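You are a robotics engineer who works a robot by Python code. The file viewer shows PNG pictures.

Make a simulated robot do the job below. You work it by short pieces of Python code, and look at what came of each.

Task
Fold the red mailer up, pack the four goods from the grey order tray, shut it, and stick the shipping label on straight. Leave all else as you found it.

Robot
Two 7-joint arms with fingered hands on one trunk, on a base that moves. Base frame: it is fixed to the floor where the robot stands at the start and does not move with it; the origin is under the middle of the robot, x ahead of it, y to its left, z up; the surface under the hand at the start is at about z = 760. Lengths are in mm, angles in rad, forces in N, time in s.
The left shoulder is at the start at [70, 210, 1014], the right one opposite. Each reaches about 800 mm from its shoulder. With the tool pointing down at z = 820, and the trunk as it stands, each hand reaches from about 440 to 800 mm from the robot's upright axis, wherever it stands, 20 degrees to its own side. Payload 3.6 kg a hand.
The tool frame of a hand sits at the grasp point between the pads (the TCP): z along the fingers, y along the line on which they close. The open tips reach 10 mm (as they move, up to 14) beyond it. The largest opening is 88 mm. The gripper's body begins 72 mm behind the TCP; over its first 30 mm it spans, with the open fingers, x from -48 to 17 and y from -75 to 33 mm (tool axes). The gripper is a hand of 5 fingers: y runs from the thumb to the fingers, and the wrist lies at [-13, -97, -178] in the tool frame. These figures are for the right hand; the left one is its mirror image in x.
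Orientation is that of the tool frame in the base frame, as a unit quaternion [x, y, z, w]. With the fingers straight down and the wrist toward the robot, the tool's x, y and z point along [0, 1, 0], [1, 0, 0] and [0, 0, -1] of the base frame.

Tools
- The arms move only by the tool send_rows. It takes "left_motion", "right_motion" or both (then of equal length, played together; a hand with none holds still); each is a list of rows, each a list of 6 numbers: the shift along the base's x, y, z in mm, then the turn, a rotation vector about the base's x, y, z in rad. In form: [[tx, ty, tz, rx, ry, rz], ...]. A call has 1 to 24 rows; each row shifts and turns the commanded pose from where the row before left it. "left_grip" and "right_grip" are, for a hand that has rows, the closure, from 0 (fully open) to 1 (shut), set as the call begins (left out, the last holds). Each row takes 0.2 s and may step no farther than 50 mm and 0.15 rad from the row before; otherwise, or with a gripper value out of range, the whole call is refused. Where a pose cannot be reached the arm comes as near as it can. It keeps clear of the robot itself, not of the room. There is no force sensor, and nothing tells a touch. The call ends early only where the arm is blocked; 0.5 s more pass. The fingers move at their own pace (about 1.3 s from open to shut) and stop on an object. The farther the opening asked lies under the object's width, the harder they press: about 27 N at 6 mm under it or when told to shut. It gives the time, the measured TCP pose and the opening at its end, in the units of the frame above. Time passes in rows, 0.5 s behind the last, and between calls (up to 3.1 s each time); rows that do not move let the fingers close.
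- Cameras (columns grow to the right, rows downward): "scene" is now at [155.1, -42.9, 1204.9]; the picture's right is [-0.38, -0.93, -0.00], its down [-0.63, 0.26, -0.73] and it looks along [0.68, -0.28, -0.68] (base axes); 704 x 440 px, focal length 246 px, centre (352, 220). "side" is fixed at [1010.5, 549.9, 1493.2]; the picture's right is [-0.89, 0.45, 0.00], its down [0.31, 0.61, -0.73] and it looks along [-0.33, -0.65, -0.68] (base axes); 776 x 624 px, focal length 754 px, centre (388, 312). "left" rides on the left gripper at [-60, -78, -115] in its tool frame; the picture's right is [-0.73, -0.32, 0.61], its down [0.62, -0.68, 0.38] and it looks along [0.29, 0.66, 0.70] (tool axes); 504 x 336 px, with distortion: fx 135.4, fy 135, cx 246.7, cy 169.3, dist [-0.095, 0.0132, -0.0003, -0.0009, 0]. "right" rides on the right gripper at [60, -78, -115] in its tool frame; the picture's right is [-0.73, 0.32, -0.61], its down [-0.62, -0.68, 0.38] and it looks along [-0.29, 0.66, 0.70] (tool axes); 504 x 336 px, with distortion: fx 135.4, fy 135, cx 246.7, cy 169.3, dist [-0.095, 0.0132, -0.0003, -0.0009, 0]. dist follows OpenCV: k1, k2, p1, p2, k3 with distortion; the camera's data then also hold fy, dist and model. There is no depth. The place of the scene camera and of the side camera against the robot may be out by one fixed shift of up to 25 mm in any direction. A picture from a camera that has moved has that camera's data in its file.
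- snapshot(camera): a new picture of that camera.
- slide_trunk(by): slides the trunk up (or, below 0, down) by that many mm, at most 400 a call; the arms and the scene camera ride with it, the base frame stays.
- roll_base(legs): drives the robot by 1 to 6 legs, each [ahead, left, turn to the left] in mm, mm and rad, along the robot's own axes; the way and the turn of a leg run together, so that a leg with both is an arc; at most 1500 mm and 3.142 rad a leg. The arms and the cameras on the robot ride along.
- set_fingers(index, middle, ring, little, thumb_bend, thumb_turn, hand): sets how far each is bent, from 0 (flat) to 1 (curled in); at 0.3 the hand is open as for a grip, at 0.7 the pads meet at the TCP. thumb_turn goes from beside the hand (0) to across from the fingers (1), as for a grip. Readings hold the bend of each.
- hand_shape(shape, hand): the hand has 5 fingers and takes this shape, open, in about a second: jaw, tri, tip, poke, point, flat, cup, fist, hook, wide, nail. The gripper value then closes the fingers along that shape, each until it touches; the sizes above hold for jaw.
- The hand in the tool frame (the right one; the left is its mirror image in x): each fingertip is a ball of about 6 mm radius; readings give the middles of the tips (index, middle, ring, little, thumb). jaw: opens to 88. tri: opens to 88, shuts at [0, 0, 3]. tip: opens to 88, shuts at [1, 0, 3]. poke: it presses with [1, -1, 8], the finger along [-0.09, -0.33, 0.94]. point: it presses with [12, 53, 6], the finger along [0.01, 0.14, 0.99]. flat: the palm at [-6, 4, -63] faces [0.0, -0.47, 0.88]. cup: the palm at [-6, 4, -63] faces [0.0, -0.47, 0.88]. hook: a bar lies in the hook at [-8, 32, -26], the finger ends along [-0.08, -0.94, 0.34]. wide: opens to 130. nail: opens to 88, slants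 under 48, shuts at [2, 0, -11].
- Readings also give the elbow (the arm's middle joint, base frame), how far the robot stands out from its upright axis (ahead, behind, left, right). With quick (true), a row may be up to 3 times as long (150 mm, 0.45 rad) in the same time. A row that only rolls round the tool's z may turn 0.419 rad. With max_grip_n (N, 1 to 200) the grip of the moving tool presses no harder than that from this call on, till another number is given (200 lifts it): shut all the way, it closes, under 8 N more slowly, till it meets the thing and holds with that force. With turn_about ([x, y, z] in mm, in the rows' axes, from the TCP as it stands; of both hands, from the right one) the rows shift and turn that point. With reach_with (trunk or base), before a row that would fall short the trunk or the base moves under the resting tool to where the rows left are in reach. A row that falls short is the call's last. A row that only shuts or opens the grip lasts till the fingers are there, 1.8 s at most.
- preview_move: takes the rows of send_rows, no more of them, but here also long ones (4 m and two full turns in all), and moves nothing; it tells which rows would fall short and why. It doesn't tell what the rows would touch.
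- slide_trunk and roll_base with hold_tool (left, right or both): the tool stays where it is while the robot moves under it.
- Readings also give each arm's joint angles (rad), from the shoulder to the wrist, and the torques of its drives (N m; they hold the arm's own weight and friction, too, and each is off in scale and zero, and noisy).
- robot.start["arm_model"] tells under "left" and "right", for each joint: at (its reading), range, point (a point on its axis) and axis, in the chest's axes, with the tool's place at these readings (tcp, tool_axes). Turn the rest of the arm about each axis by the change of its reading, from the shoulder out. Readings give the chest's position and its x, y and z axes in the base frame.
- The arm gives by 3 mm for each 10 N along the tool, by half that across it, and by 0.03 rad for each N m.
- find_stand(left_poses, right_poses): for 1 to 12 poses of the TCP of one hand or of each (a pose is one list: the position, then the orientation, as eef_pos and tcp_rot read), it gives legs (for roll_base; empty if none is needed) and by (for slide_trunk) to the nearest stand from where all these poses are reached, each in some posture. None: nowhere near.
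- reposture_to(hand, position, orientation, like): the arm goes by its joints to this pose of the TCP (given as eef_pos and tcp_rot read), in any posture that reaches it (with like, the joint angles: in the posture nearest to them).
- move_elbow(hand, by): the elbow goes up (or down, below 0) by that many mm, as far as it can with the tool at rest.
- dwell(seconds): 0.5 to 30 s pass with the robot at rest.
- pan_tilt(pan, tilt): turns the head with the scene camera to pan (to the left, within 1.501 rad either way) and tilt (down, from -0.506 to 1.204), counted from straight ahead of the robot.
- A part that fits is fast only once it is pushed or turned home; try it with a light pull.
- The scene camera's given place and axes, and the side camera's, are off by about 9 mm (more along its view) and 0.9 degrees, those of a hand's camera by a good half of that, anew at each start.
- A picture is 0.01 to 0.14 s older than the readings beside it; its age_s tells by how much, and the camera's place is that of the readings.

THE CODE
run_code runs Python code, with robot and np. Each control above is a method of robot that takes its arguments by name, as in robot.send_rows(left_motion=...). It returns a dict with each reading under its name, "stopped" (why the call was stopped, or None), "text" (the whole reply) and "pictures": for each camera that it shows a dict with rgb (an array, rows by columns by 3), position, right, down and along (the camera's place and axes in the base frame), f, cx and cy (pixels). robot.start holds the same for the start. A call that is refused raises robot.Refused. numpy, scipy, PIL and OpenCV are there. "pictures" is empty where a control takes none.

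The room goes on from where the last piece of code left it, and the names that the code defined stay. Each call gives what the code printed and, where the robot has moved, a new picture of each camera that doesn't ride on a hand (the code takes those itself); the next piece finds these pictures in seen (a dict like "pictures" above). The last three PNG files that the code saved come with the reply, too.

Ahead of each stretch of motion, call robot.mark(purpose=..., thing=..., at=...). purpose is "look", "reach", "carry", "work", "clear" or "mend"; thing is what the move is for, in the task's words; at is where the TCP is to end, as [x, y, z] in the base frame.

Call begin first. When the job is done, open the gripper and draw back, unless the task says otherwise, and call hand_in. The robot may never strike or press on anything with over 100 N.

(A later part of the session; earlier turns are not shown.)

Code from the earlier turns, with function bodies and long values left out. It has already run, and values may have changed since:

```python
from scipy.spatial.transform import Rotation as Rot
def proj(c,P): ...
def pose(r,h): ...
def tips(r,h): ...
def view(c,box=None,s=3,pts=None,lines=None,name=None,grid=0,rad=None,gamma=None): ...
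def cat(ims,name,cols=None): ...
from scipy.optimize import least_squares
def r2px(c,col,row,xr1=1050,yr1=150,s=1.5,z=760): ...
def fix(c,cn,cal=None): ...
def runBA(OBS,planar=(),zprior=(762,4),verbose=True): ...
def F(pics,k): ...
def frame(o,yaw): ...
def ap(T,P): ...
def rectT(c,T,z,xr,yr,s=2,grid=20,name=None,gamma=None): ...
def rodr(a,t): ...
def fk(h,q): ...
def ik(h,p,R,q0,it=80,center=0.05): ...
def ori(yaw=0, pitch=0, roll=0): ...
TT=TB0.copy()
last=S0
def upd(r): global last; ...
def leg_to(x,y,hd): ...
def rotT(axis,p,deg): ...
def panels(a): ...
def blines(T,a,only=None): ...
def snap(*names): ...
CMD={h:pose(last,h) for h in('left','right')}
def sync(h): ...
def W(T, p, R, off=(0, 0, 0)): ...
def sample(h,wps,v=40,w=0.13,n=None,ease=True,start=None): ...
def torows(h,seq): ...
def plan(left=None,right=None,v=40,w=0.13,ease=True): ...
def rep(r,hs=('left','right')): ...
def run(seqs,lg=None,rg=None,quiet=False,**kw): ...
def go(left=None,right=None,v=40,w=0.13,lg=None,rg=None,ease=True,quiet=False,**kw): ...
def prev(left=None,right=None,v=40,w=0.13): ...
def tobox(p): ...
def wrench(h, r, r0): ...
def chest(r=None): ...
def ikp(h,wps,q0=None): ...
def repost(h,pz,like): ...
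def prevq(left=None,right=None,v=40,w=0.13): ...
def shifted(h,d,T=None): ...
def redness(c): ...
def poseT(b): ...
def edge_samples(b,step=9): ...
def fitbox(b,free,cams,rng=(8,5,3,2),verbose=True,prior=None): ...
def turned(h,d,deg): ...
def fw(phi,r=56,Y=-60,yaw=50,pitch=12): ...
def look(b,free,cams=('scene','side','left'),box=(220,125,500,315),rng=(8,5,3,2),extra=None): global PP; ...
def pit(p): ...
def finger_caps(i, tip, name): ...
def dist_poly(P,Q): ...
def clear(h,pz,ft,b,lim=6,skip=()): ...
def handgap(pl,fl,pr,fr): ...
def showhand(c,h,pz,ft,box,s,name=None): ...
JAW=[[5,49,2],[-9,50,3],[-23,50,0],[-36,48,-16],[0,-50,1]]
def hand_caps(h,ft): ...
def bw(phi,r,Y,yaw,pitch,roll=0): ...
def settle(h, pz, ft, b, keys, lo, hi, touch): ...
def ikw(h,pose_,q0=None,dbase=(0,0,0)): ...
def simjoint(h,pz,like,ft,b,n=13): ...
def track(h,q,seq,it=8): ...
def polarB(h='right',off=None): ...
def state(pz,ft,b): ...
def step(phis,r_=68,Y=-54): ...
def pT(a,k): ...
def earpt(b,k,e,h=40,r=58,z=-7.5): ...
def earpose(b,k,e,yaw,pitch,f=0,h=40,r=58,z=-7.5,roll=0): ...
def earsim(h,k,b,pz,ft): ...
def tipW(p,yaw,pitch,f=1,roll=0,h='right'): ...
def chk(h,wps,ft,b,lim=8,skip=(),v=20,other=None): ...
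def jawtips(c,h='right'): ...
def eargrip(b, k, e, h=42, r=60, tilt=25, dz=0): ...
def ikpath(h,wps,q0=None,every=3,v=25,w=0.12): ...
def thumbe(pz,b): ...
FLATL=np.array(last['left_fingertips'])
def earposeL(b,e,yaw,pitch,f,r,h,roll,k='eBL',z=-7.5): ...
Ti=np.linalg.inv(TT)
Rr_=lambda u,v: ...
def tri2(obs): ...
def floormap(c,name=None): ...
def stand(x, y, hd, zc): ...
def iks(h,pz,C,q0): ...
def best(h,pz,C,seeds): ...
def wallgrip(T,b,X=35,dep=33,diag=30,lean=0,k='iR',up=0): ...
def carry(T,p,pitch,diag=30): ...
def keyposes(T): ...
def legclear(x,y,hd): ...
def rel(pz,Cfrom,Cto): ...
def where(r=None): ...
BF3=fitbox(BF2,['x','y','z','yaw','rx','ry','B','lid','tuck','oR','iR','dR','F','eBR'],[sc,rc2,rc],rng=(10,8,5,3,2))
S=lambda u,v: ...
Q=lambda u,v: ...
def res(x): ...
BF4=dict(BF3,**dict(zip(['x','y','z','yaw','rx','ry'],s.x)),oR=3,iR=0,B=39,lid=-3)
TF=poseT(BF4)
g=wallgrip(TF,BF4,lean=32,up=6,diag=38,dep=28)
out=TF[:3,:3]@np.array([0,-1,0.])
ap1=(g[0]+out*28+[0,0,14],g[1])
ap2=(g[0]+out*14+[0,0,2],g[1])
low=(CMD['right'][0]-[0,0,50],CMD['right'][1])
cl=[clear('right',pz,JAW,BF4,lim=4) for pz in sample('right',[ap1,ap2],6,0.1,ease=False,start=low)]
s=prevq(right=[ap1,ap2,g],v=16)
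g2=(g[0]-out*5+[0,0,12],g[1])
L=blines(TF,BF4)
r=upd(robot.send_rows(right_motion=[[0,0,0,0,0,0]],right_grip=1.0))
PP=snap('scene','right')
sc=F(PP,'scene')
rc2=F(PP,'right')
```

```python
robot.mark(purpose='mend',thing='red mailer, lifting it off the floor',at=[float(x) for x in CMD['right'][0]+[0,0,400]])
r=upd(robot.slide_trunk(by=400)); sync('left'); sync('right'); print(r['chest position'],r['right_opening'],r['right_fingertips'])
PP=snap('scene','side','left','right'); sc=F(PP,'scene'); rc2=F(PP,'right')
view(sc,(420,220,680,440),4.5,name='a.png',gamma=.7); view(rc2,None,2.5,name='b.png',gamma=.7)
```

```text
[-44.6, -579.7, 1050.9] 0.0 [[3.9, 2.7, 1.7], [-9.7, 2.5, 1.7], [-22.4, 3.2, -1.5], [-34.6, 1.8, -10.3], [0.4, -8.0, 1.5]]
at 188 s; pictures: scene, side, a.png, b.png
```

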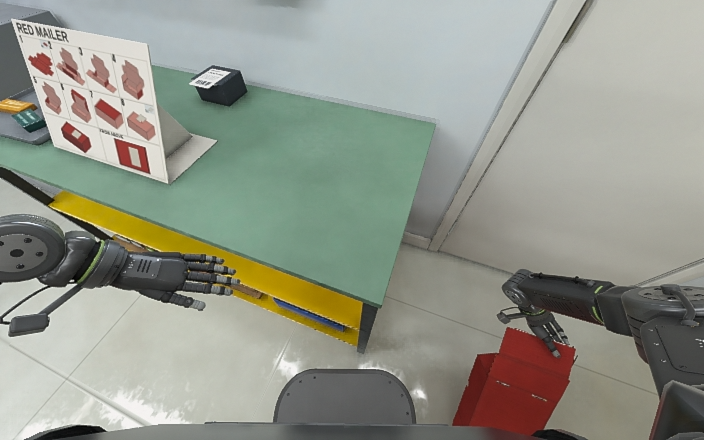

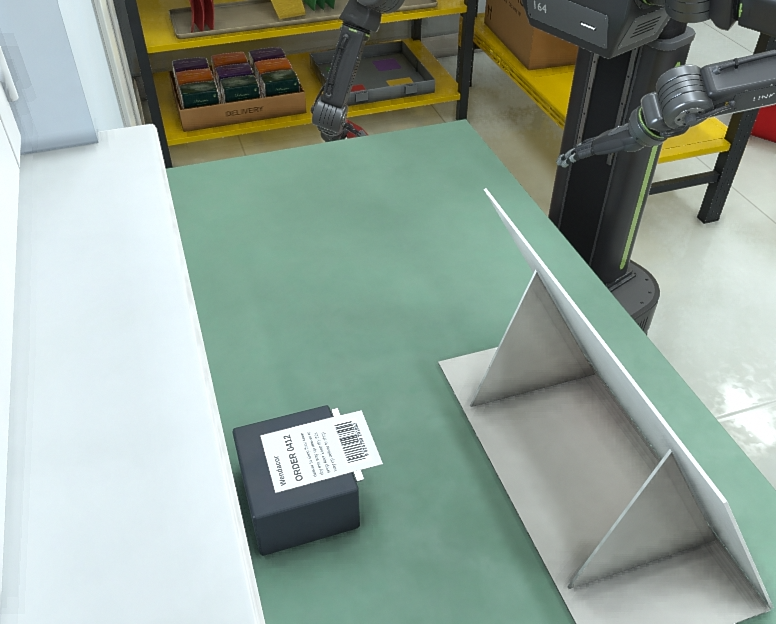

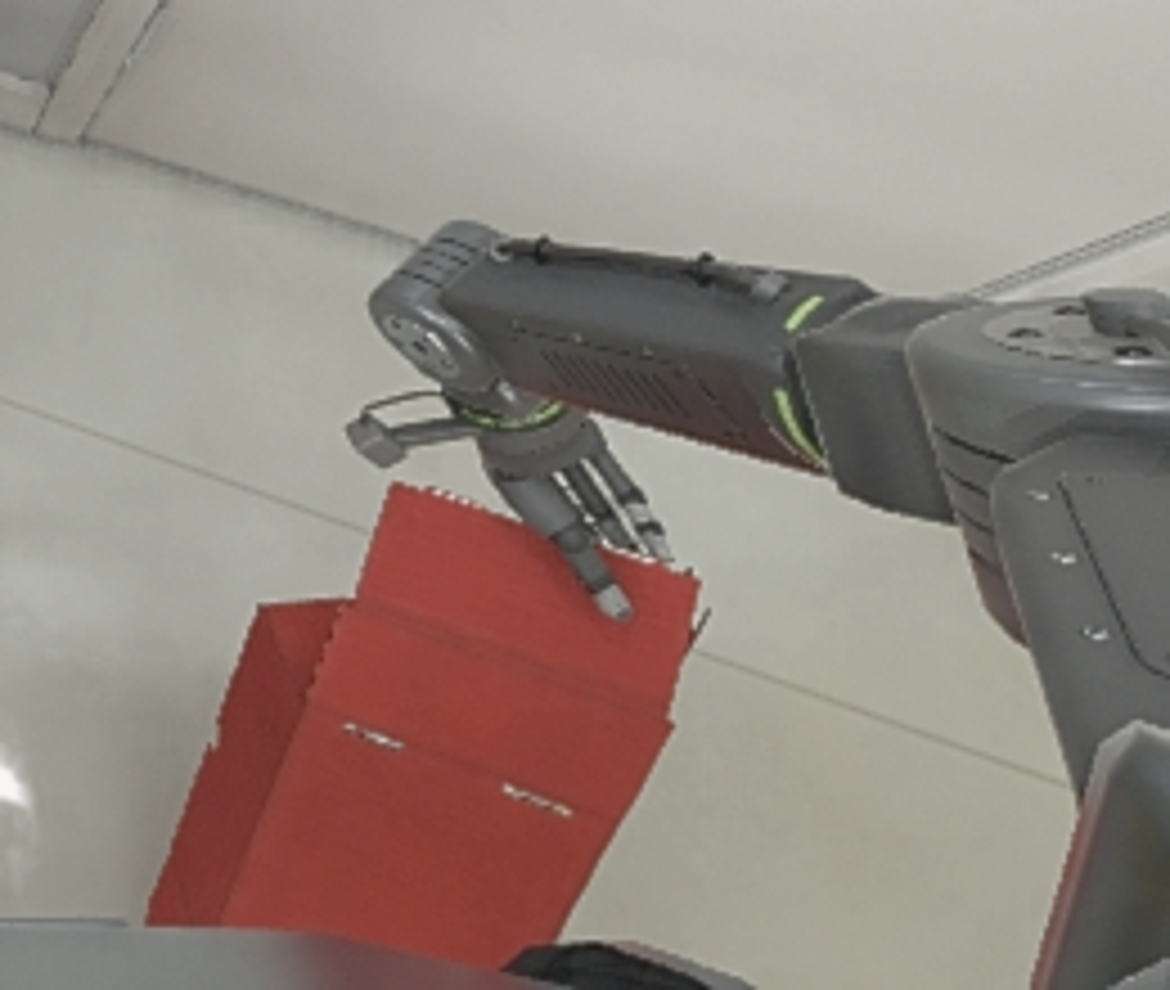

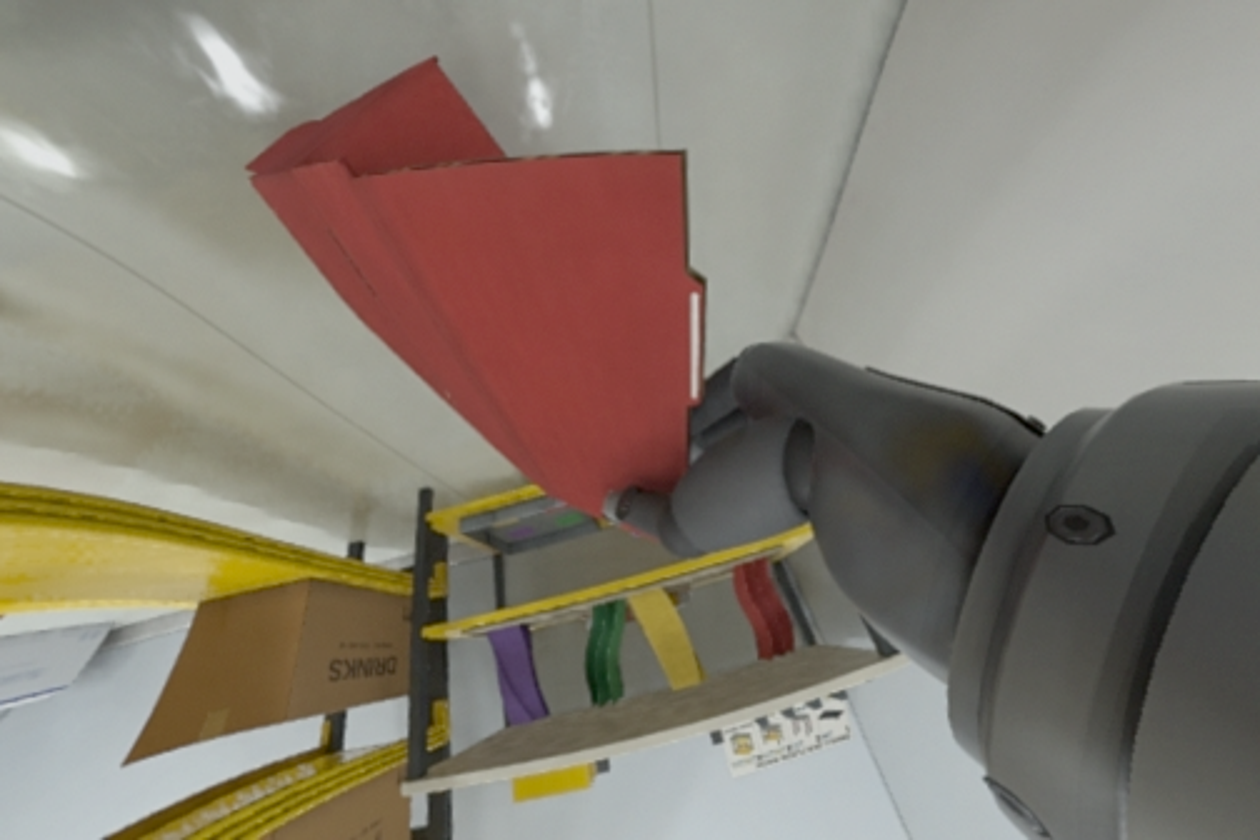

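```python
robot.mark(purpose='mend',thing='red mailer, lifting it off the floor',at=[float(x) for x in CMD['right'][0]+[0,0,200]])
r=upd(robot.slide_trunk(by=200)); sync('left'); sync('right'); print(r['chest position'],r['right_opening'],np.round(ap(Ti,CMD['right'][0])))
PP=snap('scene','side','left','right'); sc=F(PP,'scene'); rc2=F(PP,'right')
view(sc,(420,220,680,440),4.5,name='a.png',gamma=.7); view(rc2,None,2.5,name='b.png',gamma=.7); view(F(PP,'side'),(250,0,480,160),5,name='c.png',gamma=.8)
```

```text
[-45.3, -579.9, 1251.9] 0.0 [ -71. -687.  -39.]
at 191 s; pictures: scene, side, a.png, b.png, c.png
```

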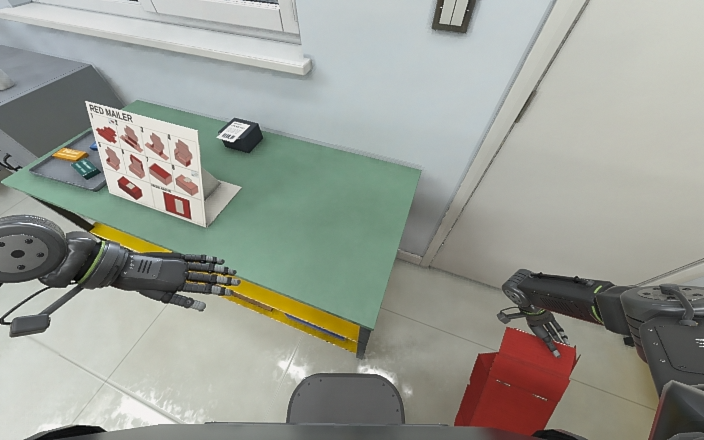

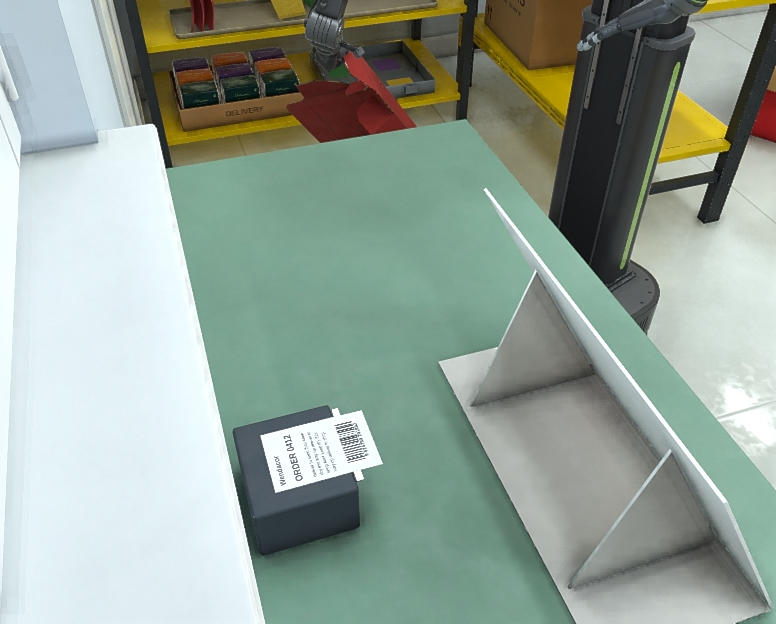

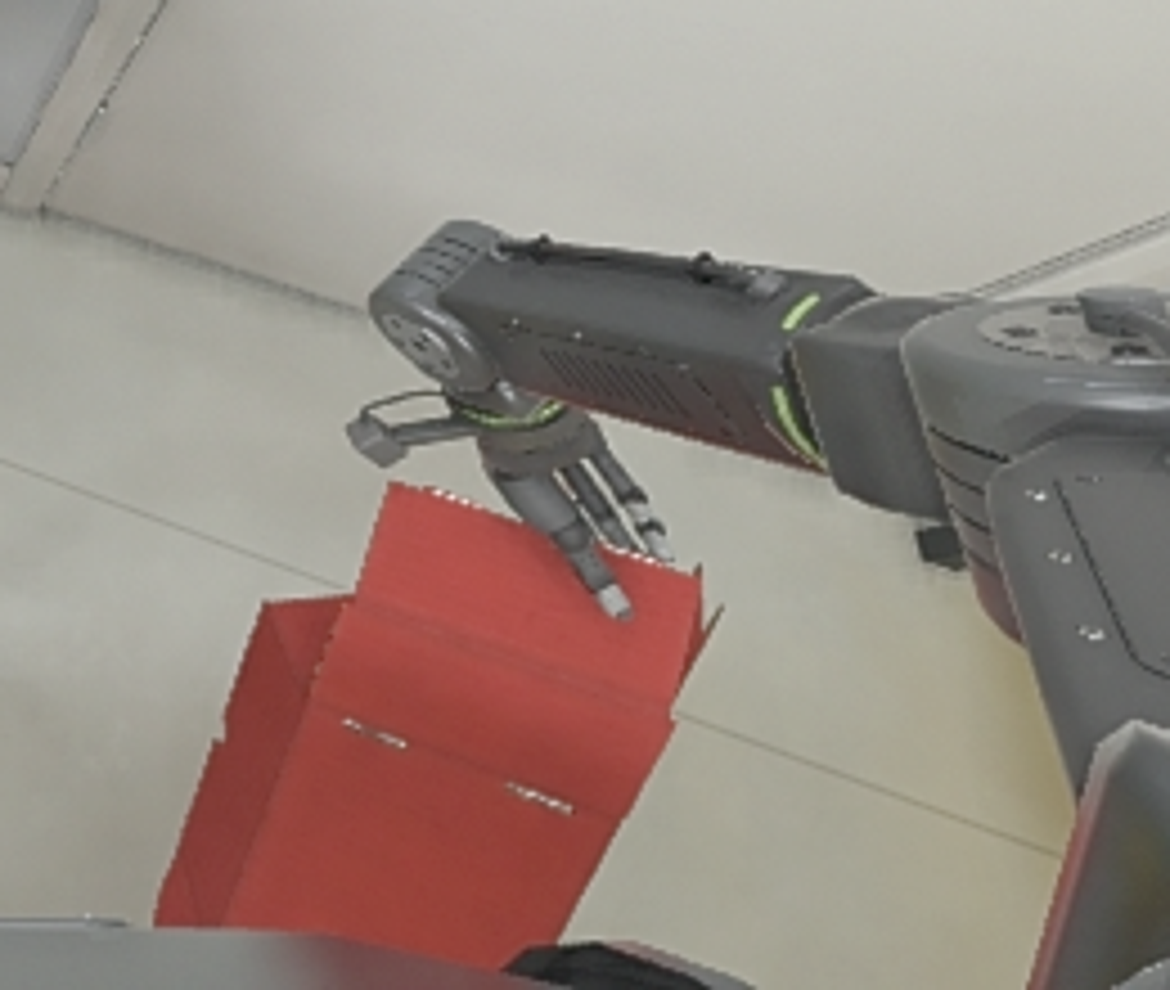

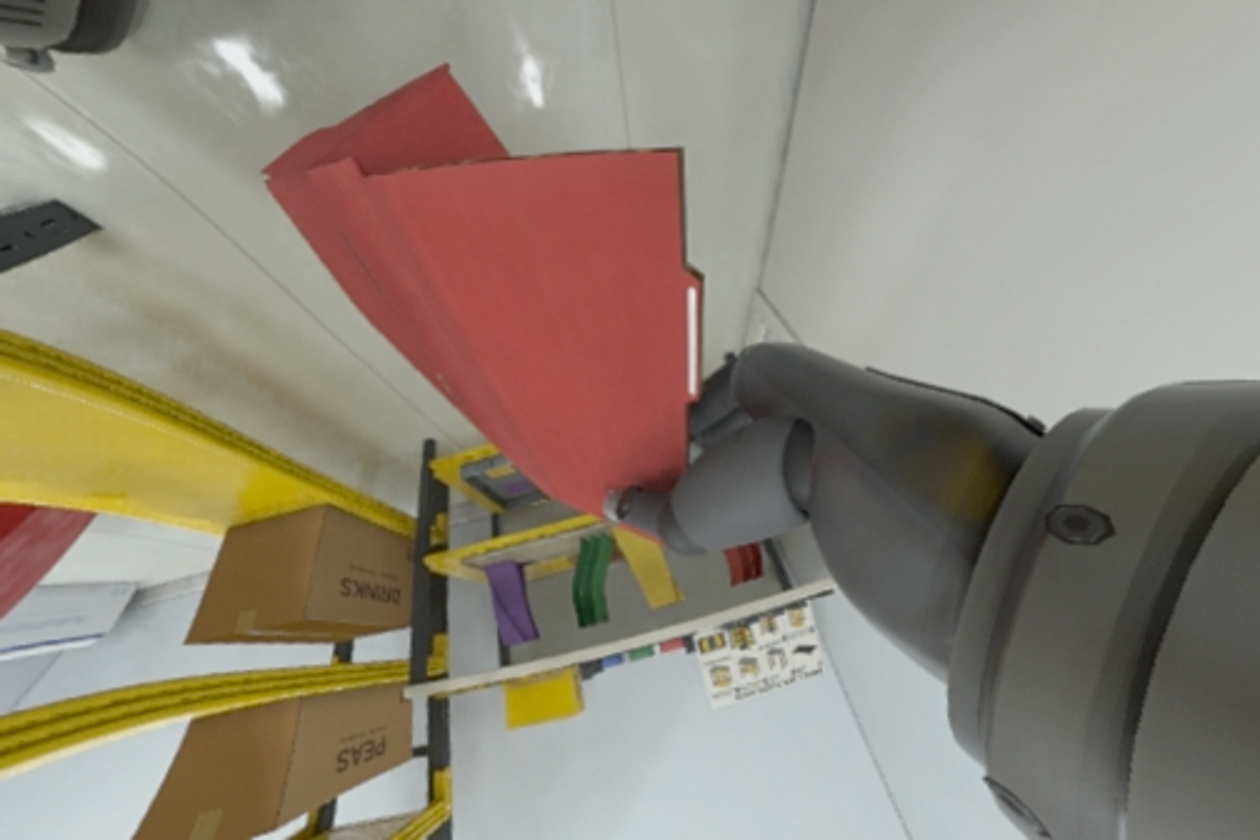

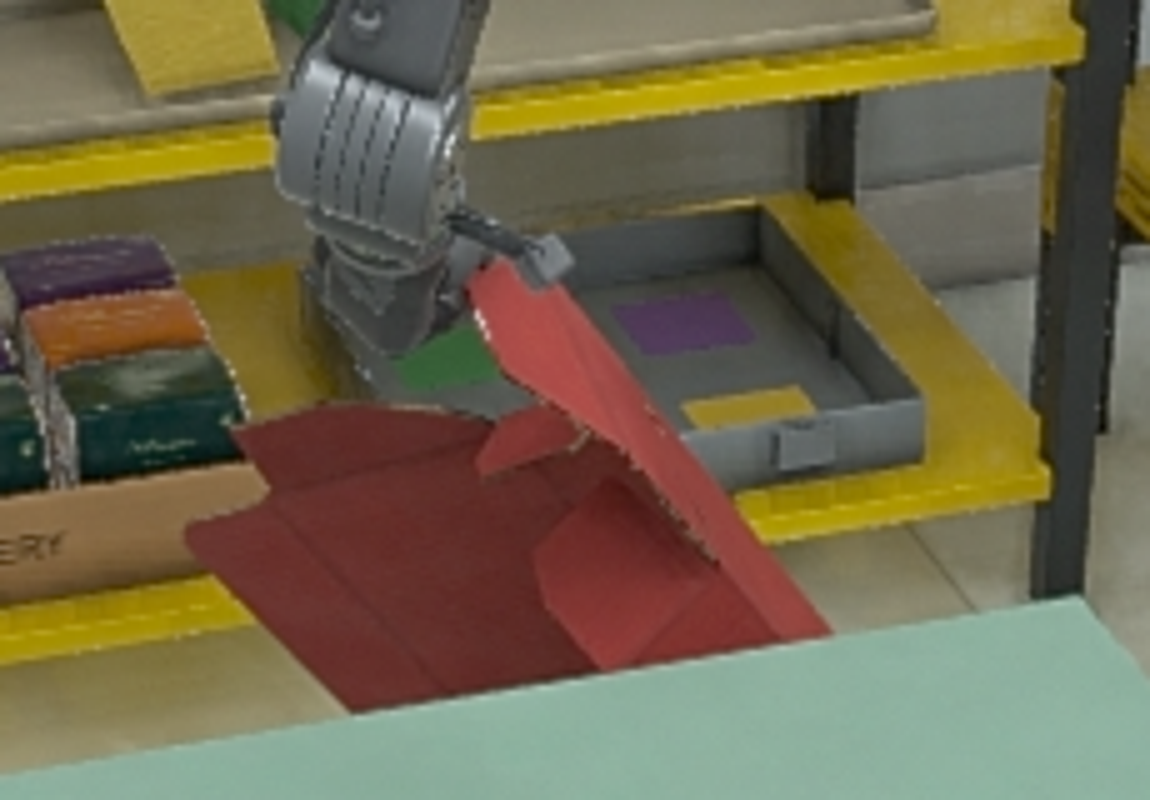

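```python
sd=F(PP,'side')
S=lambda u,v:(420+u/4.5,220+v/4.5); D=lambda u,v:(250+u/5,v/5)
obs=[(sc,'iR',(-74,-289),S(389,483)),(sc,'iR',(74,-289),S(700,576)),(rc2,'iR',(-74,-289),Q(683,149)),(sd,'iR',(-74,-289),D(502,375)),
(sc,'oR',(-81.5,-205),S(342,607)),(sc,'oR',(81.5,-205),S(675,724)),(rc2,'oR',(-81.5,-205),Q(352,157)),
(sc,None,(-43.5,-119.7),S(375,733)),(sc,None,(43.5,-119.7),S(538,798)),(sc,'F',(-160,-123),S(263,604)),(rc2,'F',(-160,-123),Q(447,64)),(sd,'F',(-160,-123),D(605,668)),(sd,None,(-81.5,-125),D(718,562)),
(sd,'tuck',(389,-98),D(186,530)),(sd,'dR',(289,-185),D(232,430))]
def res2(x,keys,b0,obs):
    b=dict(b0,**dict(zip(keys,x))); b['sR']=b['iR']; T=poseT(b); o=[]
    for c,k,m,uv in obs: o+=list(np.ravel(proj(c,ap(T@(pT(b,k) if k else np.eye(4)),(m[0],m[1],0))))-uv)
    return o
keys=['x','y','z','yaw','rx','ry','oR','iR','F','B']
b0=dict(BF4,x=-220,y=-680,z=-250,rx=120,ry=0,oR=10,iR=10,B=50,lid=-3,dR=12,tuck=0)
s=least_squares(res2,[b0[k] for k in keys],args=(keys,b0,obs),loss='soft_l1'); BH=dict(b0,**dict(zip(keys,s.x))); BH['sR']=BH['iR']; print({k:round(BH[k],1) for k in keys},np.round(s.fun,1))
L=blines(poseT(BH),BH)
view(sc,(420,220,680,440),4.5,name='a.png',gamma=.7,lines=L); view(sd,(250,0,480,160),5,name='c.png',gamma=.8,lines=L)
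Tw=poseT(BH)@pT(BH,'iR'); p,R=pose(last,'right'); print('tcp on wall',ap(np.linalg.inv(Tw),p)); print('wall axes in tool',np.round(R.T@Tw[:3,:3],2)); print('box axes in bench',np.round(TT[:3,:3].T@poseT(BH)[:3,:3],2))
AREA={}
def com(b):
    T=poseT(b); m=0; c=np.zeros(3)
    for k,Qp in panels(b).items():
        if k[:4]=='slot': continue
        for i in range(1,len(Qp)-1):
            a=np.linalg.norm(np.cross(Qp[i]-Qp[0],Qp[i+1]-Qp[0]))/2; m+=a; c+=a*(Qp[0]+Qp[i]+Qp[i+1])/3
    return ap(T,c/m),m/1e6,c/m
c,m,cb=com(BH); print('com - tcp (bench)',TT[:3,:3].T@(c-p),m,cb)
```

```text
{'x': np.float64(-178.0), 'y': np.float64(-639.9), 'z': np.float64(-19.0), 'yaw': np.float64(-272.9), 'rx': np.float64(275.3), 'ry': np.float64(-170.8), 'oR': np.float64(-134.6), 'iR': np.float64(6.2), 'F': np.float64(-77.8), 'B': np.float64(-117.2)} [  1.3  -1.5  -0.7  -0.1  -1.1  -0.2  -1.4   0.4   1.   -0.8  -0.3   0.    0.1  -0.    1.5   0.9   2.7   1.5   7.6  -7.5   1.1  -2.1  -2.8 -16.7   3.2  -0.7
  -0.7  -1.   15.7  31.2]
tcp on wall [  38.29 -264.21   -0.86]
wall axes in tool [[-0.73  0.69 -0.01]
 [ 0.09  0.12  0.99]
 [ 0.68  0.72 -0.15]]
box axes in bench [[-0.05 -0.08 -1.  ]
 [-0.99  0.16  0.03]
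 [ 0.16  0.98 -0.09]]
com - tcp (bench) [-40.91  53.31  41.99] 0.222123 [ -5.55  17.36 -67.52]
at 191 s; pictures: a.png, c.png
```

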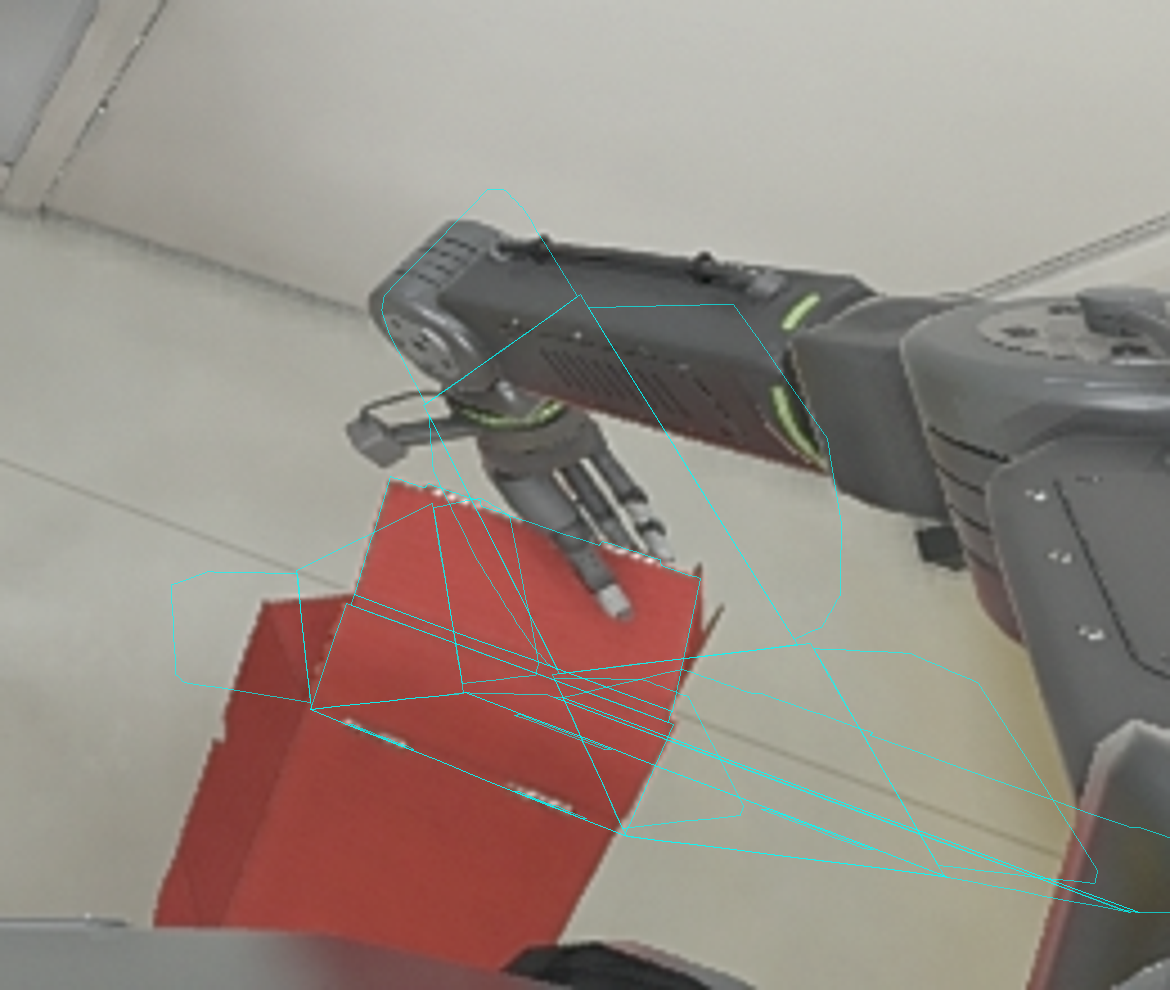

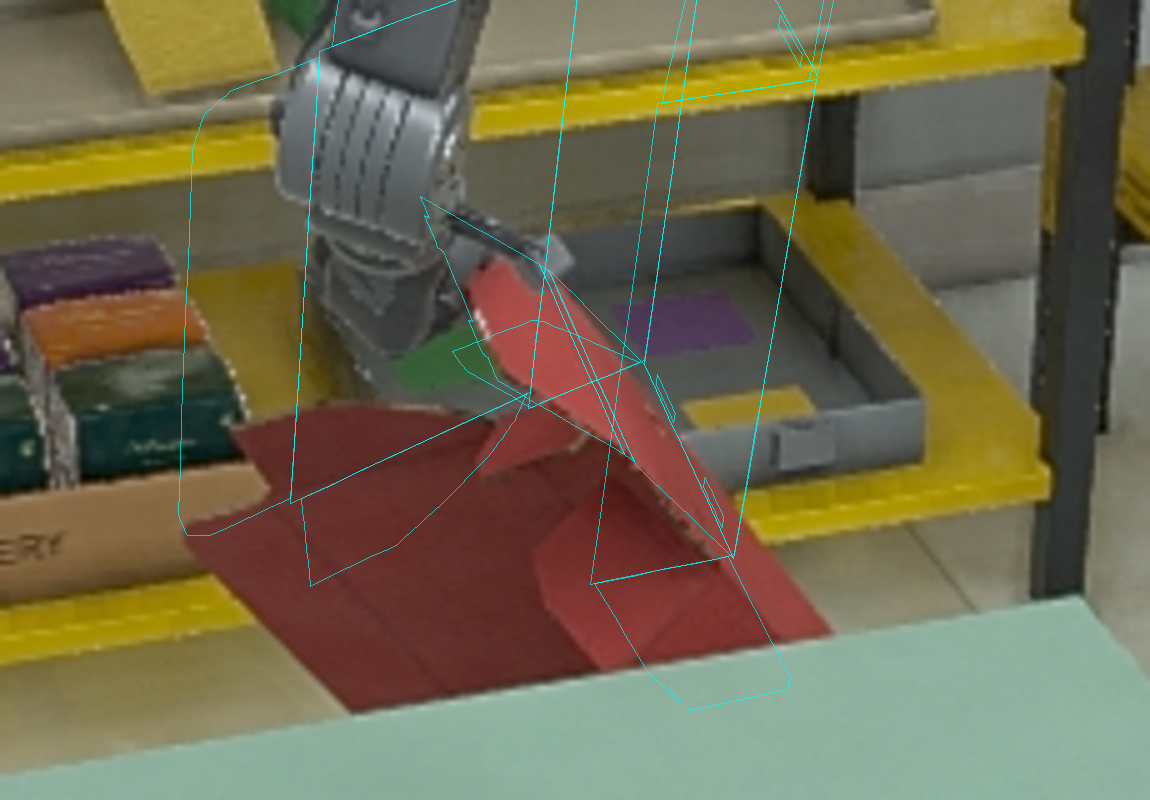

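```python
b0=dict(BF4,x=-230,y=-650,z=-230,rx=235,ry=-9,oR=10,iR=6,B=50,lid=-3,dR=12,tuck=0,F=76)
obs2=[o for o in obs if not(o[0] is sd and o[1]=='F')]
s=least_squares(res2,[b0[k] for k in keys],args=(keys,b0,obs2),loss='soft_l1'); BH=dict(b0,**dict(zip(keys,s.x))); BH['sR']=BH['iR']; print({k:round(float(BH[k]),1) for k in keys},np.round(s.fun,1))
L=blines(poseT(BH),BH)
view(sc,(420,220,680,440),4.5,name='a.png',gamma=.7,lines=L); view(sd,(250,0,480,160),5,name='c.png',gamma=.8,lines=L)
Tw=poseT(BH)@pT(BH,'iR'); p,R=pose(last,'right'); print('tcp on wall',ap(np.linalg.inv(Tw),p)); WT=R.T@Tw[:3,:3]; print('wall axes in tool',np.round(WT,2)); print('box axes in bench',np.round(TT[:3,:3].T@poseT(BH)[:3,:3],2)); print('wall axes in bench',np.round(TT[:3,:3].T@Tw[:3,:3],2))
c,m,cb=com(BH); print('com - tcp (bench)',TT[:3,:3].T@(c-p),m,cb)
```

```text
{'x': -232.2, 'y': -675.1, 'z': -246.9, 'yaw': -92.6, 'rx': 235.7, 'ry': -9.3, 'oR': 0.7, 'iR': 8.5, 'F': 75.0, 'B': 63.8} [ 1.4 -1.6 -0.4 -0.4 -0.6 -0.2 -1.2 -0.3  1.2 -1.  -0.  -0.5 -0.   0.3  0.2 -0.   0.7  0.1  1.  -1.   0.3 -0.4  0.6  0.7  0.6  1.3  0.4 -2.1]
tcp on wall [  38.48 -262.85    0.52]
wall axes in tool [[-0.73  0.68 -0.02]
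 [ 0.1   0.13  0.99]
 [ 0.68  0.72 -0.16]]
box axes in bench [[-0.04 -0.57  0.82]
 [-0.99 -0.11 -0.13]
 [ 0.16 -0.82 -0.56]]
wall axes in bench [[-0.04 -0.79  0.61]
 [-0.99 -0.06 -0.15]
 [ 0.16 -0.61 -0.78]]
com - tcp (bench) [-113.19  -47.81 -235.56] 0.222123 [52.65  1.43 62.24]
at 191 s; pictures: a.png, c.png
```

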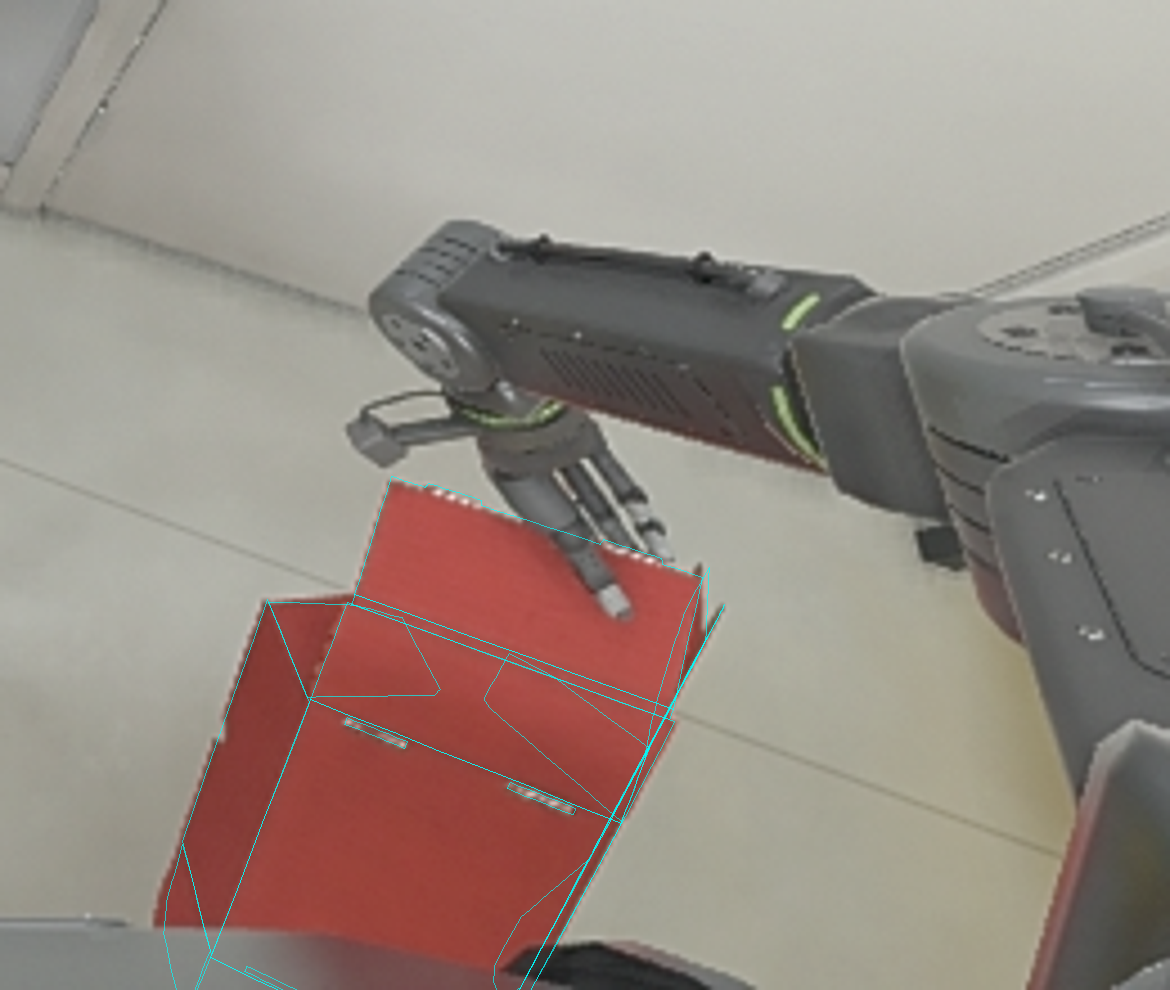

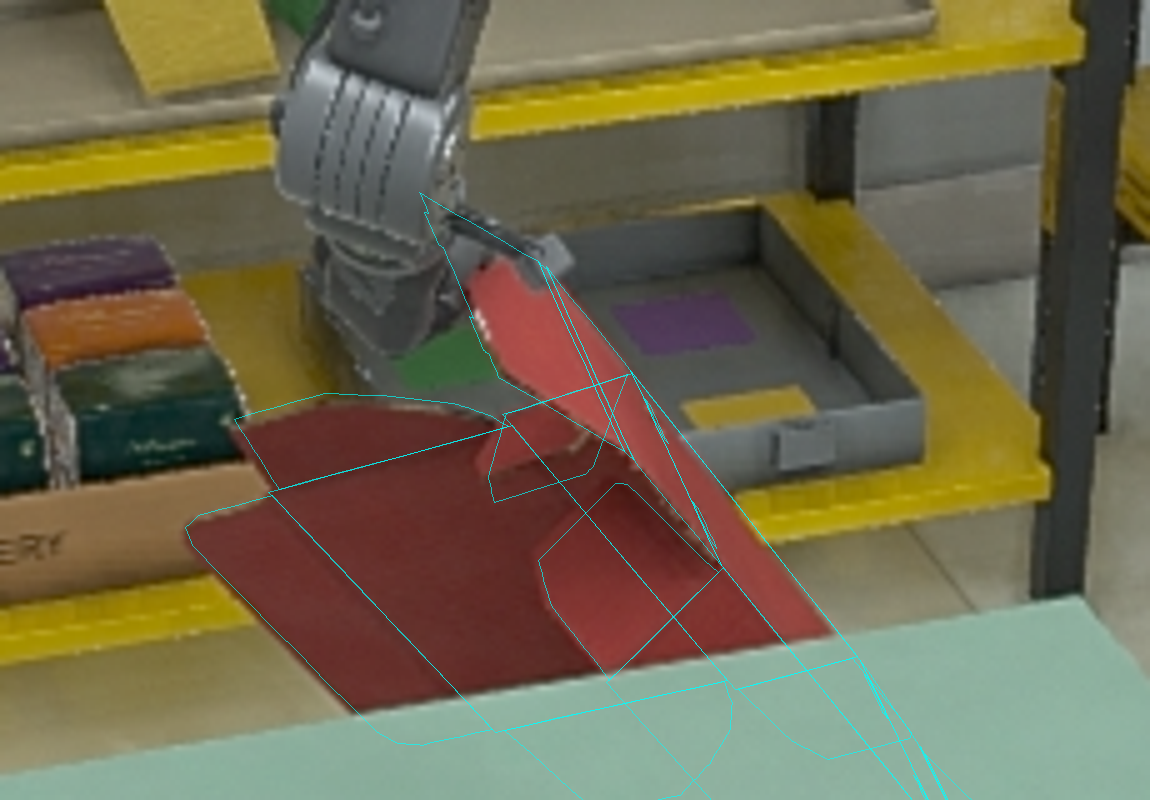

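```python
PW=np.array([38.5,-262.9,0.])
def handfor(p,yaw,rx,ry=0):
    Rw=TT[:3,:3]@Rot.from_euler('z',yaw,degrees=True).as_matrix()@Rot.from_euler('xy',[rx,ry],degrees=True).as_matrix()
    return ap(TT,p),Rw@WT.T
def hang(pz,b=None,k=500.):
    b=dict(b or BH); Tw=np.eye(4); Tw[:3,:3]=pz[1]@WT; Tw[:3,3]=pz[0]-Tw[:3,:3]@PW
    for it in range(40):
        T=Tw@np.linalg.inv(pT(b,'iR')); cb=com(dict(b,x=0,y=0,yaw=0,rx=0,ry=0,z=0))[2]; c=ap(T,cb); ax=T[:3,0]
        for key,pt in(('oR',(0,-125,0)),('sR',ap(pT(b,'oR'),(0,-205,0))),('iR',ap(pT(b,'sR'),(0,-212,0)))):
            M=np.cross(c-ap(T,pt),[0,0,-1])@ax; b[key]+=.3*(np.degrees(M/k)-b[key])
    return T,b
def boxpts(T,b): return np.vstack([ap(T,np.vstack([Qp,(Qp+np.roll(Qp,1,0))/2])) for k,Qp in panels(b).items() if k[:4]!='slot'])
def gaps(Pw):
    Pt=ap(Ti,Pw); D=lambda lo,hi:np.linalg.norm(np.maximum(np.maximum(np.array(lo)-Pt,Pt-np.array(hi)),0),axis=1).min()
    Pc=ap(np.linalg.inv(chest()),Pw); body=np.linalg.norm(np.maximum(np.maximum(np.array([-250,-260,-1300])-Pc,Pc-np.array([175,260,260])),0),axis=1).min()
    m=(Pt[:,1]>330)&(Pt[:,2]<290); brd=min([999]+list(np.maximum(np.maximum(359-Pt[m,1],(-80+.572*Pt[m,2]-Pt[m,0])*.87),Pt[m,2]-264)))
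    return f'bench {D((-181,-235.5,-760),(425,1500,0)):.0f} board {brd:.0f} body {body:.0f} wall {440-Pt[:,0].max():.0f} low {Pt[:,2].min():.0f}'
T_,b_=hang(CMD['right']); print({k:round(b_[k],1) for k in('oR','sR','iR')})
Tw=poseT(BH)@pT(BH,'iR'); e=Rot.from_matrix(TT[:3,:3].T@Tw[:3,:3]).as_euler('xyz',degrees=True); print(e)
BT=dict(x=-30,y=-62,yaw=27); TG=poseT(BT)
def gp(Y,Z,X=38.5): return ap(Ti,ap(TG,(X,Y,Z)))
W1=[handfor((-70,-690,130),-85,240,-6),handfor((-60,-680,300),-60,270,-2),handfor((-45,-640,460),-20,297,0),handfor((-30,-520,560),10,314,0),handfor((-10,-300,565),25,320,0),handfor(gp(80,545),27,322,0)]
q=np.array(last['right_joint angles']); allP=[]
for pz in sample('right',W1,60,0.2,ease=False):
    q,ep,er,mg,pts=ikw('right',pz,q); T_,b_=hang(pz); Pw=boxpts(T_,b_); allP.append(Pw)
    print(np.round(ap(Ti,pz[0])),f'ep{ep:.0f} mg{mg:.2f}',np.round(q,1),gaps(Pw),'o',round(b_['oR']),round(b_['iR']),'tip',np.round(ap(Ti,ap(T_,(0,291,0)))))
allP=np.vstack(allP)
for cand in[CMD['left'],W(chest(),(200,400,-262),ori(-70,-4)),W(chest(),(130,470,-262),ori(-60,-4))]:
    N,P,Rr=hand_caps('left',FLATL); Pl=cand[0]+P@cand[1].T; d=np.linalg.norm(Pl[:,None]-allP[None],axis=2)-Rr[:,None]; q,ep,er,mg,pts=ikw('left',cand,last['left_joint angles'])
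    print('left',np.round(ap(Ti,cand[0])),'gap',round(d.min()),N[d.min(1).argmin()],f'ep{ep:.0f} mg{mg:.2f}',np.round(q,2))
```

```text
{'oR': np.float64(2.2), 'sR': np.float64(7.6), 'iR': np.float64(8.1)}
[-142.02   -9.28  -92.58]
[ -71. -688.   21.] ep0 mg0.05 [ 0.9  1.2 -1.9  1.5  0.9 -1.4  0.6] bench 334 board 999 body 133 wall 373 low -454 o 1 6 tip [-364. -713. -448.]
[ -70. -689.   80.] ep0 mg0.00 [ 1.1  1.4 -2.   1.8  0.8 -1.4  0.7] bench 332 board 999 body 148 wall 342 low -415 o 0 5 tip [-329. -720. -410.]
[ -70. -690.  137.] ep0 mg0.24 [-0.9  2.  -0.2  2.   0.8 -1.2  1. ] bench 329 board 999 body 160 wall 309 low -374 o -1 3 tip [-291. -724. -370.]
[ -67. -687.  185.] ep0 mg0.26 [-0.3  2.  -0.6  2.3  0.6 -1.1  1. ] bench 318 board 999 body 157 wall 266 low -340 o -2 1 tip [-249. -720. -338.]
[ -64. -684.  233.] ep0 mg0.11 [ 0.1  2.1 -1.   2.4  0.4 -1.   1. ] bench 315 board 999 body 157 wall 227 low -304 o -3 0 tip [-207. -714. -303.]
[ -61. -681.  280.] ep0 mg0.02 [ 0.6  2.3 -1.3  2.5  0.3 -0.9  0.9] bench 314 board 999 body 162 wall 194 low -265 o -4 -2 tip [-162. -709. -264.]
[ -58. -675.  322.] ep0 mg0.00 [ 0.9  2.4 -1.4  2.5  0.4 -0.6  0.6] bench 300 board 999 body 151 wall 173 low -227 o -5 -4 tip [-132. -687. -227.]
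[ -54. -665.  359.] ep0 mg0.03 [ 1.   2.5 -1.4  2.5  0.7 -0.3  0.2] bench 285 board 999 body 131 wall 166 low -191 o -5 -5 tip [-113. -656. -191.]
[ -51. -656.  397.] ep0 mg0.00 [ 1.3  2.6 -1.4  2.4 -1.3  0.4  2.2] bench 266 board 999 body 115 wall 170 low -154 o -6 -7 tip [ -96. -627. -153.]
[ -47. -646.  434.] ep0 mg0.06 [ 1.6  2.5 -1.4  2.3 -1.1  0.7  2. ] bench 235 board 999 body 103 wall 184 low -115 o -7 -8 tip [ -77. -598. -114.]
[ -43. -628.  470.] ep0 mg0.13 [ 1.7  2.4 -1.3  2.2 -0.8  0.8  1.8] bench 186 board 999 body 86 wall 209 low -75 o -7 -9 tip [ -66. -558.  -75.]
[ -39. -588.  503.] ep0 mg0.23 [ 1.6  2.3 -1.2  2.1 -0.6  0.9  1.7] bench 132 board 999 body 62 wall 252 low -38 o -8 -11 tip [ -76. -494.  -37.]
[ -34. -549.  536.] ep0 mg0.33 [ 1.6  2.2 -1.2  2.1 -0.4  0.9  1.7] bench 135 board 999 body 50 wall 301 low 2 o -9 -12 tip [ -85. -434.    3.]
[ -29. -504.  560.] ep0 mg0.43 [ 1.5  2.1 -1.1  2.1 -0.2  0.9  1.6] bench 133 board 999 body 49 wall 347 low 33 o -9 -13 tip [ -94. -374.   33.]
[ -23. -445.  562.] ep0 mg0.36 [ 1.4  2.  -1.   2.2 -0.2  0.8  1.6] bench 73 board 999 body 63 wall 369 low 37 o -9 -13 tip [-100. -313.   37.]
[ -18. -386.  563.] ep0 mg0.31 [ 1.2  1.9 -0.8  2.2 -0.1  0.6  1.6] bench 41 board 999 body 77 wall 391 low 41 o -10 -13 tip [-107. -252.   41.]
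[ -12. -327.  564.] ep0 mg0.29 [ 0.8  1.8 -0.4  2.2 -0.2  0.5  1.6] bench 45 board 999 body 89 wall 410 low 45 o -10 -14 tip [-113. -192.   46.]
[ -12. -268.  563.] ep0 mg0.27 [-0.   1.8  0.3  2.2  0.   0.3  1.5] bench 46 board 999 body 103 wall 410 low 46 o -10 -14 tip [-119. -132.   46.]
[ -16. -209.  559.] ep0 mg0.26 [-0.4  2.   0.7  2.3  0.4  0.1  1.1] bench 43 board 999 body 117 wall 414 low 43 o -10 -14 tip [-124.  -72.   43.]
[ -20. -150.  556.] ep0 mg0.29 [-0.8  2.1  1.1  2.2  0.4 -0.   1.1] bench 40 board 999 body 132 wall 418 low 40 o -10 -14 tip [-130.  -13.   40.]
[-24. -91. 552.] ep0 mg0.25 [-0.9  2.3  1.2  2.2 -0.2 -0.2  1.7] bench 37 board 93 body 147 wall 422 low 37 o -10 -14 tip [-136.   47.   37.]
[-28. -32. 549.] ep0 mg0.07 [-0.9  2.5  1.2  2.  -0.3 -0.3  1.9] bench 34 board 92 body 161 wall 426 low 34 o -10 -14 tip [-141.  107.   34.]
[-32.  27. 545.] ep24 mg0.00 [-1.2  2.6  1.4  2.   0.1 -0.3  1.3] bench 31 board 83 body 181 wall 430 low 31 o -10 -14 tip [-147.  167.   31.]
left [-302.   92.  235.] gap 25 middle ep0 mg0.11 [ 0.88  1.74 -1.24  2.4   1.86 -0.85 -0.93]
left [-424.  183.  229.] gap 98 ring ep0 mg0.24 [ 1.14  2.19 -1.65  2.27  2.14 -0.93 -1.5 ]
left [-514.  225.  230.] gap 181 ring ep0 mg0.16 [ 1.21  2.41 -1.78  2.1   2.25 -1.04 -1.73]
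at 191 s; pictures: none, as the robot has not moved
```

```python
W1=[handfor((-45,-715,10),-72,262,-5),handfor((-20,-730,130),-38,295,-1),handfor((20,-715,300),-2,315,0),handfor((50,-600,480),20,321,0),handfor((30,-340,555),27,322,0),handfor(gp(80,542),27,322,0)]
q=np.array(last['right_joint angles']); allP=[]
for i,pz in enumerate(sample('right',W1,35,0.1,ease=False)):
    q,ep,er,mg,pts=ikw('right',pz,q)
    if i%3==0 or ep>1:
        T_,b_=hang(pz); Pw=boxpts(T_,b_); allP.append(Pw)
        print(np.round(ap(Ti,pz[0])),f'ep{ep:.0f} mg{mg:.2f}',np.round(q,1),gaps(Pw),'tip',np.round(ap(Ti,ap(T_,(0,291,0)))))
print(i,q)
Lw=W(chest(),(210,390,-262),ori(-72,-4))
print(prevq(right=W1,left=[Lw],v=35,w=0.1))
```

```text
[ -68. -690.  -33.] ep0 mg0.14 [ 0.8  1.  -1.8  1.2  0.9 -1.3  0.5] bench 336 board 999 body 130 wall 380 low -500 tip [-374. -714. -494.]
[ -60. -700.  -17.] ep0 mg0.19 [ 0.6  1.2 -1.5  1.5  0.6 -1.2  0.7] bench 339 board 999 body 167 wall 309 low -520 tip [-299. -734. -516.]
[ -51. -709.   -1.] ep0 mg0.29 [ 0.2  1.3 -1.2  1.7  0.2 -1.1  0.9] bench 342 board 999 body 195 wall 241 low -531 tip [-219. -752. -528.]
[ -42. -717.   23.] ep0 mg0.42 [-0.1  1.4 -1.1  1.8 -0.2 -1.   1.2] bench 339 board 999 body 213 wall 182 low -523 tip [-144. -752. -521.]
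[ -34. -722.   65.] ep0 mg0.52 [-0.   1.6 -1.3  1.8 -0.7 -0.9  1.7] bench 328 board 999 body 207 wall 142 low -485 tip [ -93. -723. -485.]
[ -25. -727.  107.] ep0 mg0.47 [ 0.   1.7 -1.5  1.8 -1.2 -0.9  2.2] bench 323 board 999 body 205 wall 121 low -443 tip [ -44. -695. -444.]
[ -13. -727.  161.] ep0 mg0.34 [ 0.1  1.8 -1.5  1.7 -1.6 -1.1  2.6] bench 309 board 999 body 188 wall 122 low -384 tip [ -15. -655. -384.]
[   4. -721.  231.] ep0 mg0.03 [ 0.   1.9 -1.4  1.5 -1.9 -1.3  3. ] bench 203 board 999 body 157 wall 159 low -307 tip [ -14. -610. -306.]
[   9. -719.  254.] ep5 mg0.00 [-0.2  2.  -1.3  1.5 -1.9 -1.4  3. ] bench 170 board 999 body 149 wall 176 low -280 tip [ -14. -596. -279.]
[  15. -717.  277.] ep17 mg0.00 [-0.1  2.  -1.3  1.5 -2.  -1.4  3. ] bench 140 board 999 body 142 wall 195 low -253 tip [ -14. -583. -253.]
[  20. -715.  301.] ep31 mg0.00 [-0.   2.  -1.3  1.6 -2.1 -1.4  3. ] bench 113 board 999 body 136 wall 217 low -226 tip [ -14. -571. -226.]
[  25. -696.  329.] ep36 mg0.00 [-0.   2.1 -1.3  1.7 -2.1 -1.4  3. ] bench 89 board 999 body 122 wall 234 low -196 tip [ -19. -550. -195.]
[  30. -678.  358.] ep43 mg0.00 [-0.   2.2 -1.2  1.7 -2.1 -1.4  3. ] bench 85 board 999 body 110 wall 251 low -166 tip [ -24. -530. -165.]
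[  34. -660.  387.] ep51 mg0.00 [-0.   2.2 -1.2  1.8 -2.1 -1.4  3. ] bench 88 board 999 body 99 wall 269 low -135 tip [ -30. -511. -135.]
[  39. -641.  415.] ep59 mg0.00 [-0.   2.3 -1.2  1.8 -2.1 -1.4  3. ] bench 74 board 999 body 89 wall 287 low -105 tip [ -35. -492. -104.]
[  44. -623.  444.] ep69 mg0.00 [-0.   2.3 -1.1  1.9 -2.1 -1.4  3. ] bench 83 board 999 body 81 wall 306 low -74 tip [ -39. -474.  -74.]
[  49. -605.  473.] ep79 mg0.00 [-0.   2.4 -1.1  1.9 -2.1 -1.4  3. ] bench 107 board 999 body 75 wall 325 low -44 tip [ -44. -456.  -44.]
[  48. -576.  487.] ep78 mg0.00 [-0.   2.4 -1.   2.  -2.  -1.4  3. ] bench 116 board 999 body 72 wall 336 low -29 tip [ -49. -428.  -28.]
[  46. -543.  497.] ep74 mg0.00 [-0.1  2.5 -0.9  2.  -2.  -1.4  3. ] bench 120 board 999 body 77 wall 345 low -19 tip [ -54. -396.  -19.]
[  43. -510.  506.] ep70 mg0.00 [-0.1  2.5 -0.9  2.1 -1.9 -1.4  3. ] bench 103 board 999 body 83 wall 353 low -9 tip [ -59. -364.   -9.]
[  41. -477.  515.] ep67 mg0.00 [-0.1  2.6 -0.8  2.2 -1.9 -1.4  3. ] bench 70 board 999 body 88 wall 357 low 0 tip [ -64. -332.    1.]
[  38. -444.  525.] ep64 mg0.00 [-0.1  2.6 -0.7  2.2 -1.9 -1.4  3. ] bench 39 board 999 body 94 wall 360 low 10 tip [ -69. -300.   11.]
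[  35. -411.  534.] ep62 mg0.00 [-0.2  2.6 -0.7  2.2 -1.8 -1.4  3. ] bench 23 board 999 body 99 wall 362 low 20 tip [ -74. -268.   20.]
[  33. -378.  544.] ep61 mg0.00 [-0.1  2.6 -0.6  2.2 -1.8 -1.3  3. ] bench 30 board 999 body 105 wall 365 low 30 tip [ -79. -237.   30.]
[  30. -345.  553.] ep59 mg0.00 [-0.1  2.6 -0.4  2.3 -1.7 -1.2  3. ] bench 39 board 999 body 111 wall 367 low 39 tip [ -84. -205.   40.]
[  25. -312.  554.] ep52 mg0.00 [-0.1  2.6 -0.3  2.3 -1.6 -1.1  3. ] bench 40 board 999 body 117 wall 372 low 40 tip [ -90. -171.   40.]
[  19. -278.  553.] ep10 mg0.00 [ 0.1  2.1 -0.   2.3 -1.6 -0.4  3. ] bench 39 board 999 body 123 wall 378 low 39 tip [ -95. -137.   39.]
[  14. -244.  552.] ep7 mg0.00 [-0.1  2.1  0.2  2.3 -1.5 -0.3  3. ] bench 37 board 999 body 128 wall 384 low 37 tip [-101. -104.   38.]
[   8. -210.  550.] ep0 mg0.35 [-0.6  2.   0.8  2.2  0.4  0.2  1.1] bench 36 board 999 body 134 wall 390 low 36 tip [-107.  -70.   37.]
[  -9. -109.  547.] ep0 mg0.21 [-0.6  2.4  0.8  2.1  1.9  0.3 -0.3] bench 33 board 999 body 152 wall 407 low 33 tip [-124.   32.   33.]
[-26.  -7. 543.] ep1 mg0.00 [-1.   2.6  1.2  2.   2.9  0.3 -1.3] bench 29 board 79 body 171 wall 424 low 29 tip [-141.  133.   29.]
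[-32.  27. 542.] ep25 mg0.00 [-1.1  2.6  1.3  2.   2.9  0.3 -1.4] bench 28 board 82 body 181 wall 430 low 28 tip [-147.  167.   28.]
49 [-1.12  2.57  1.3   1.96  2.86  0.26 -1.38]
51 rows: right hand would fall short: row 12, 13, 14, 15, 16, 17, 18, 19, 20, 21, 22, 24 (row 12: joint 6, 7 at its end (1 is at the shoulder); short by 42.0 mm and 0.175 rad; another posture of the arm reache
at 191 s; pictures: scene, side
```

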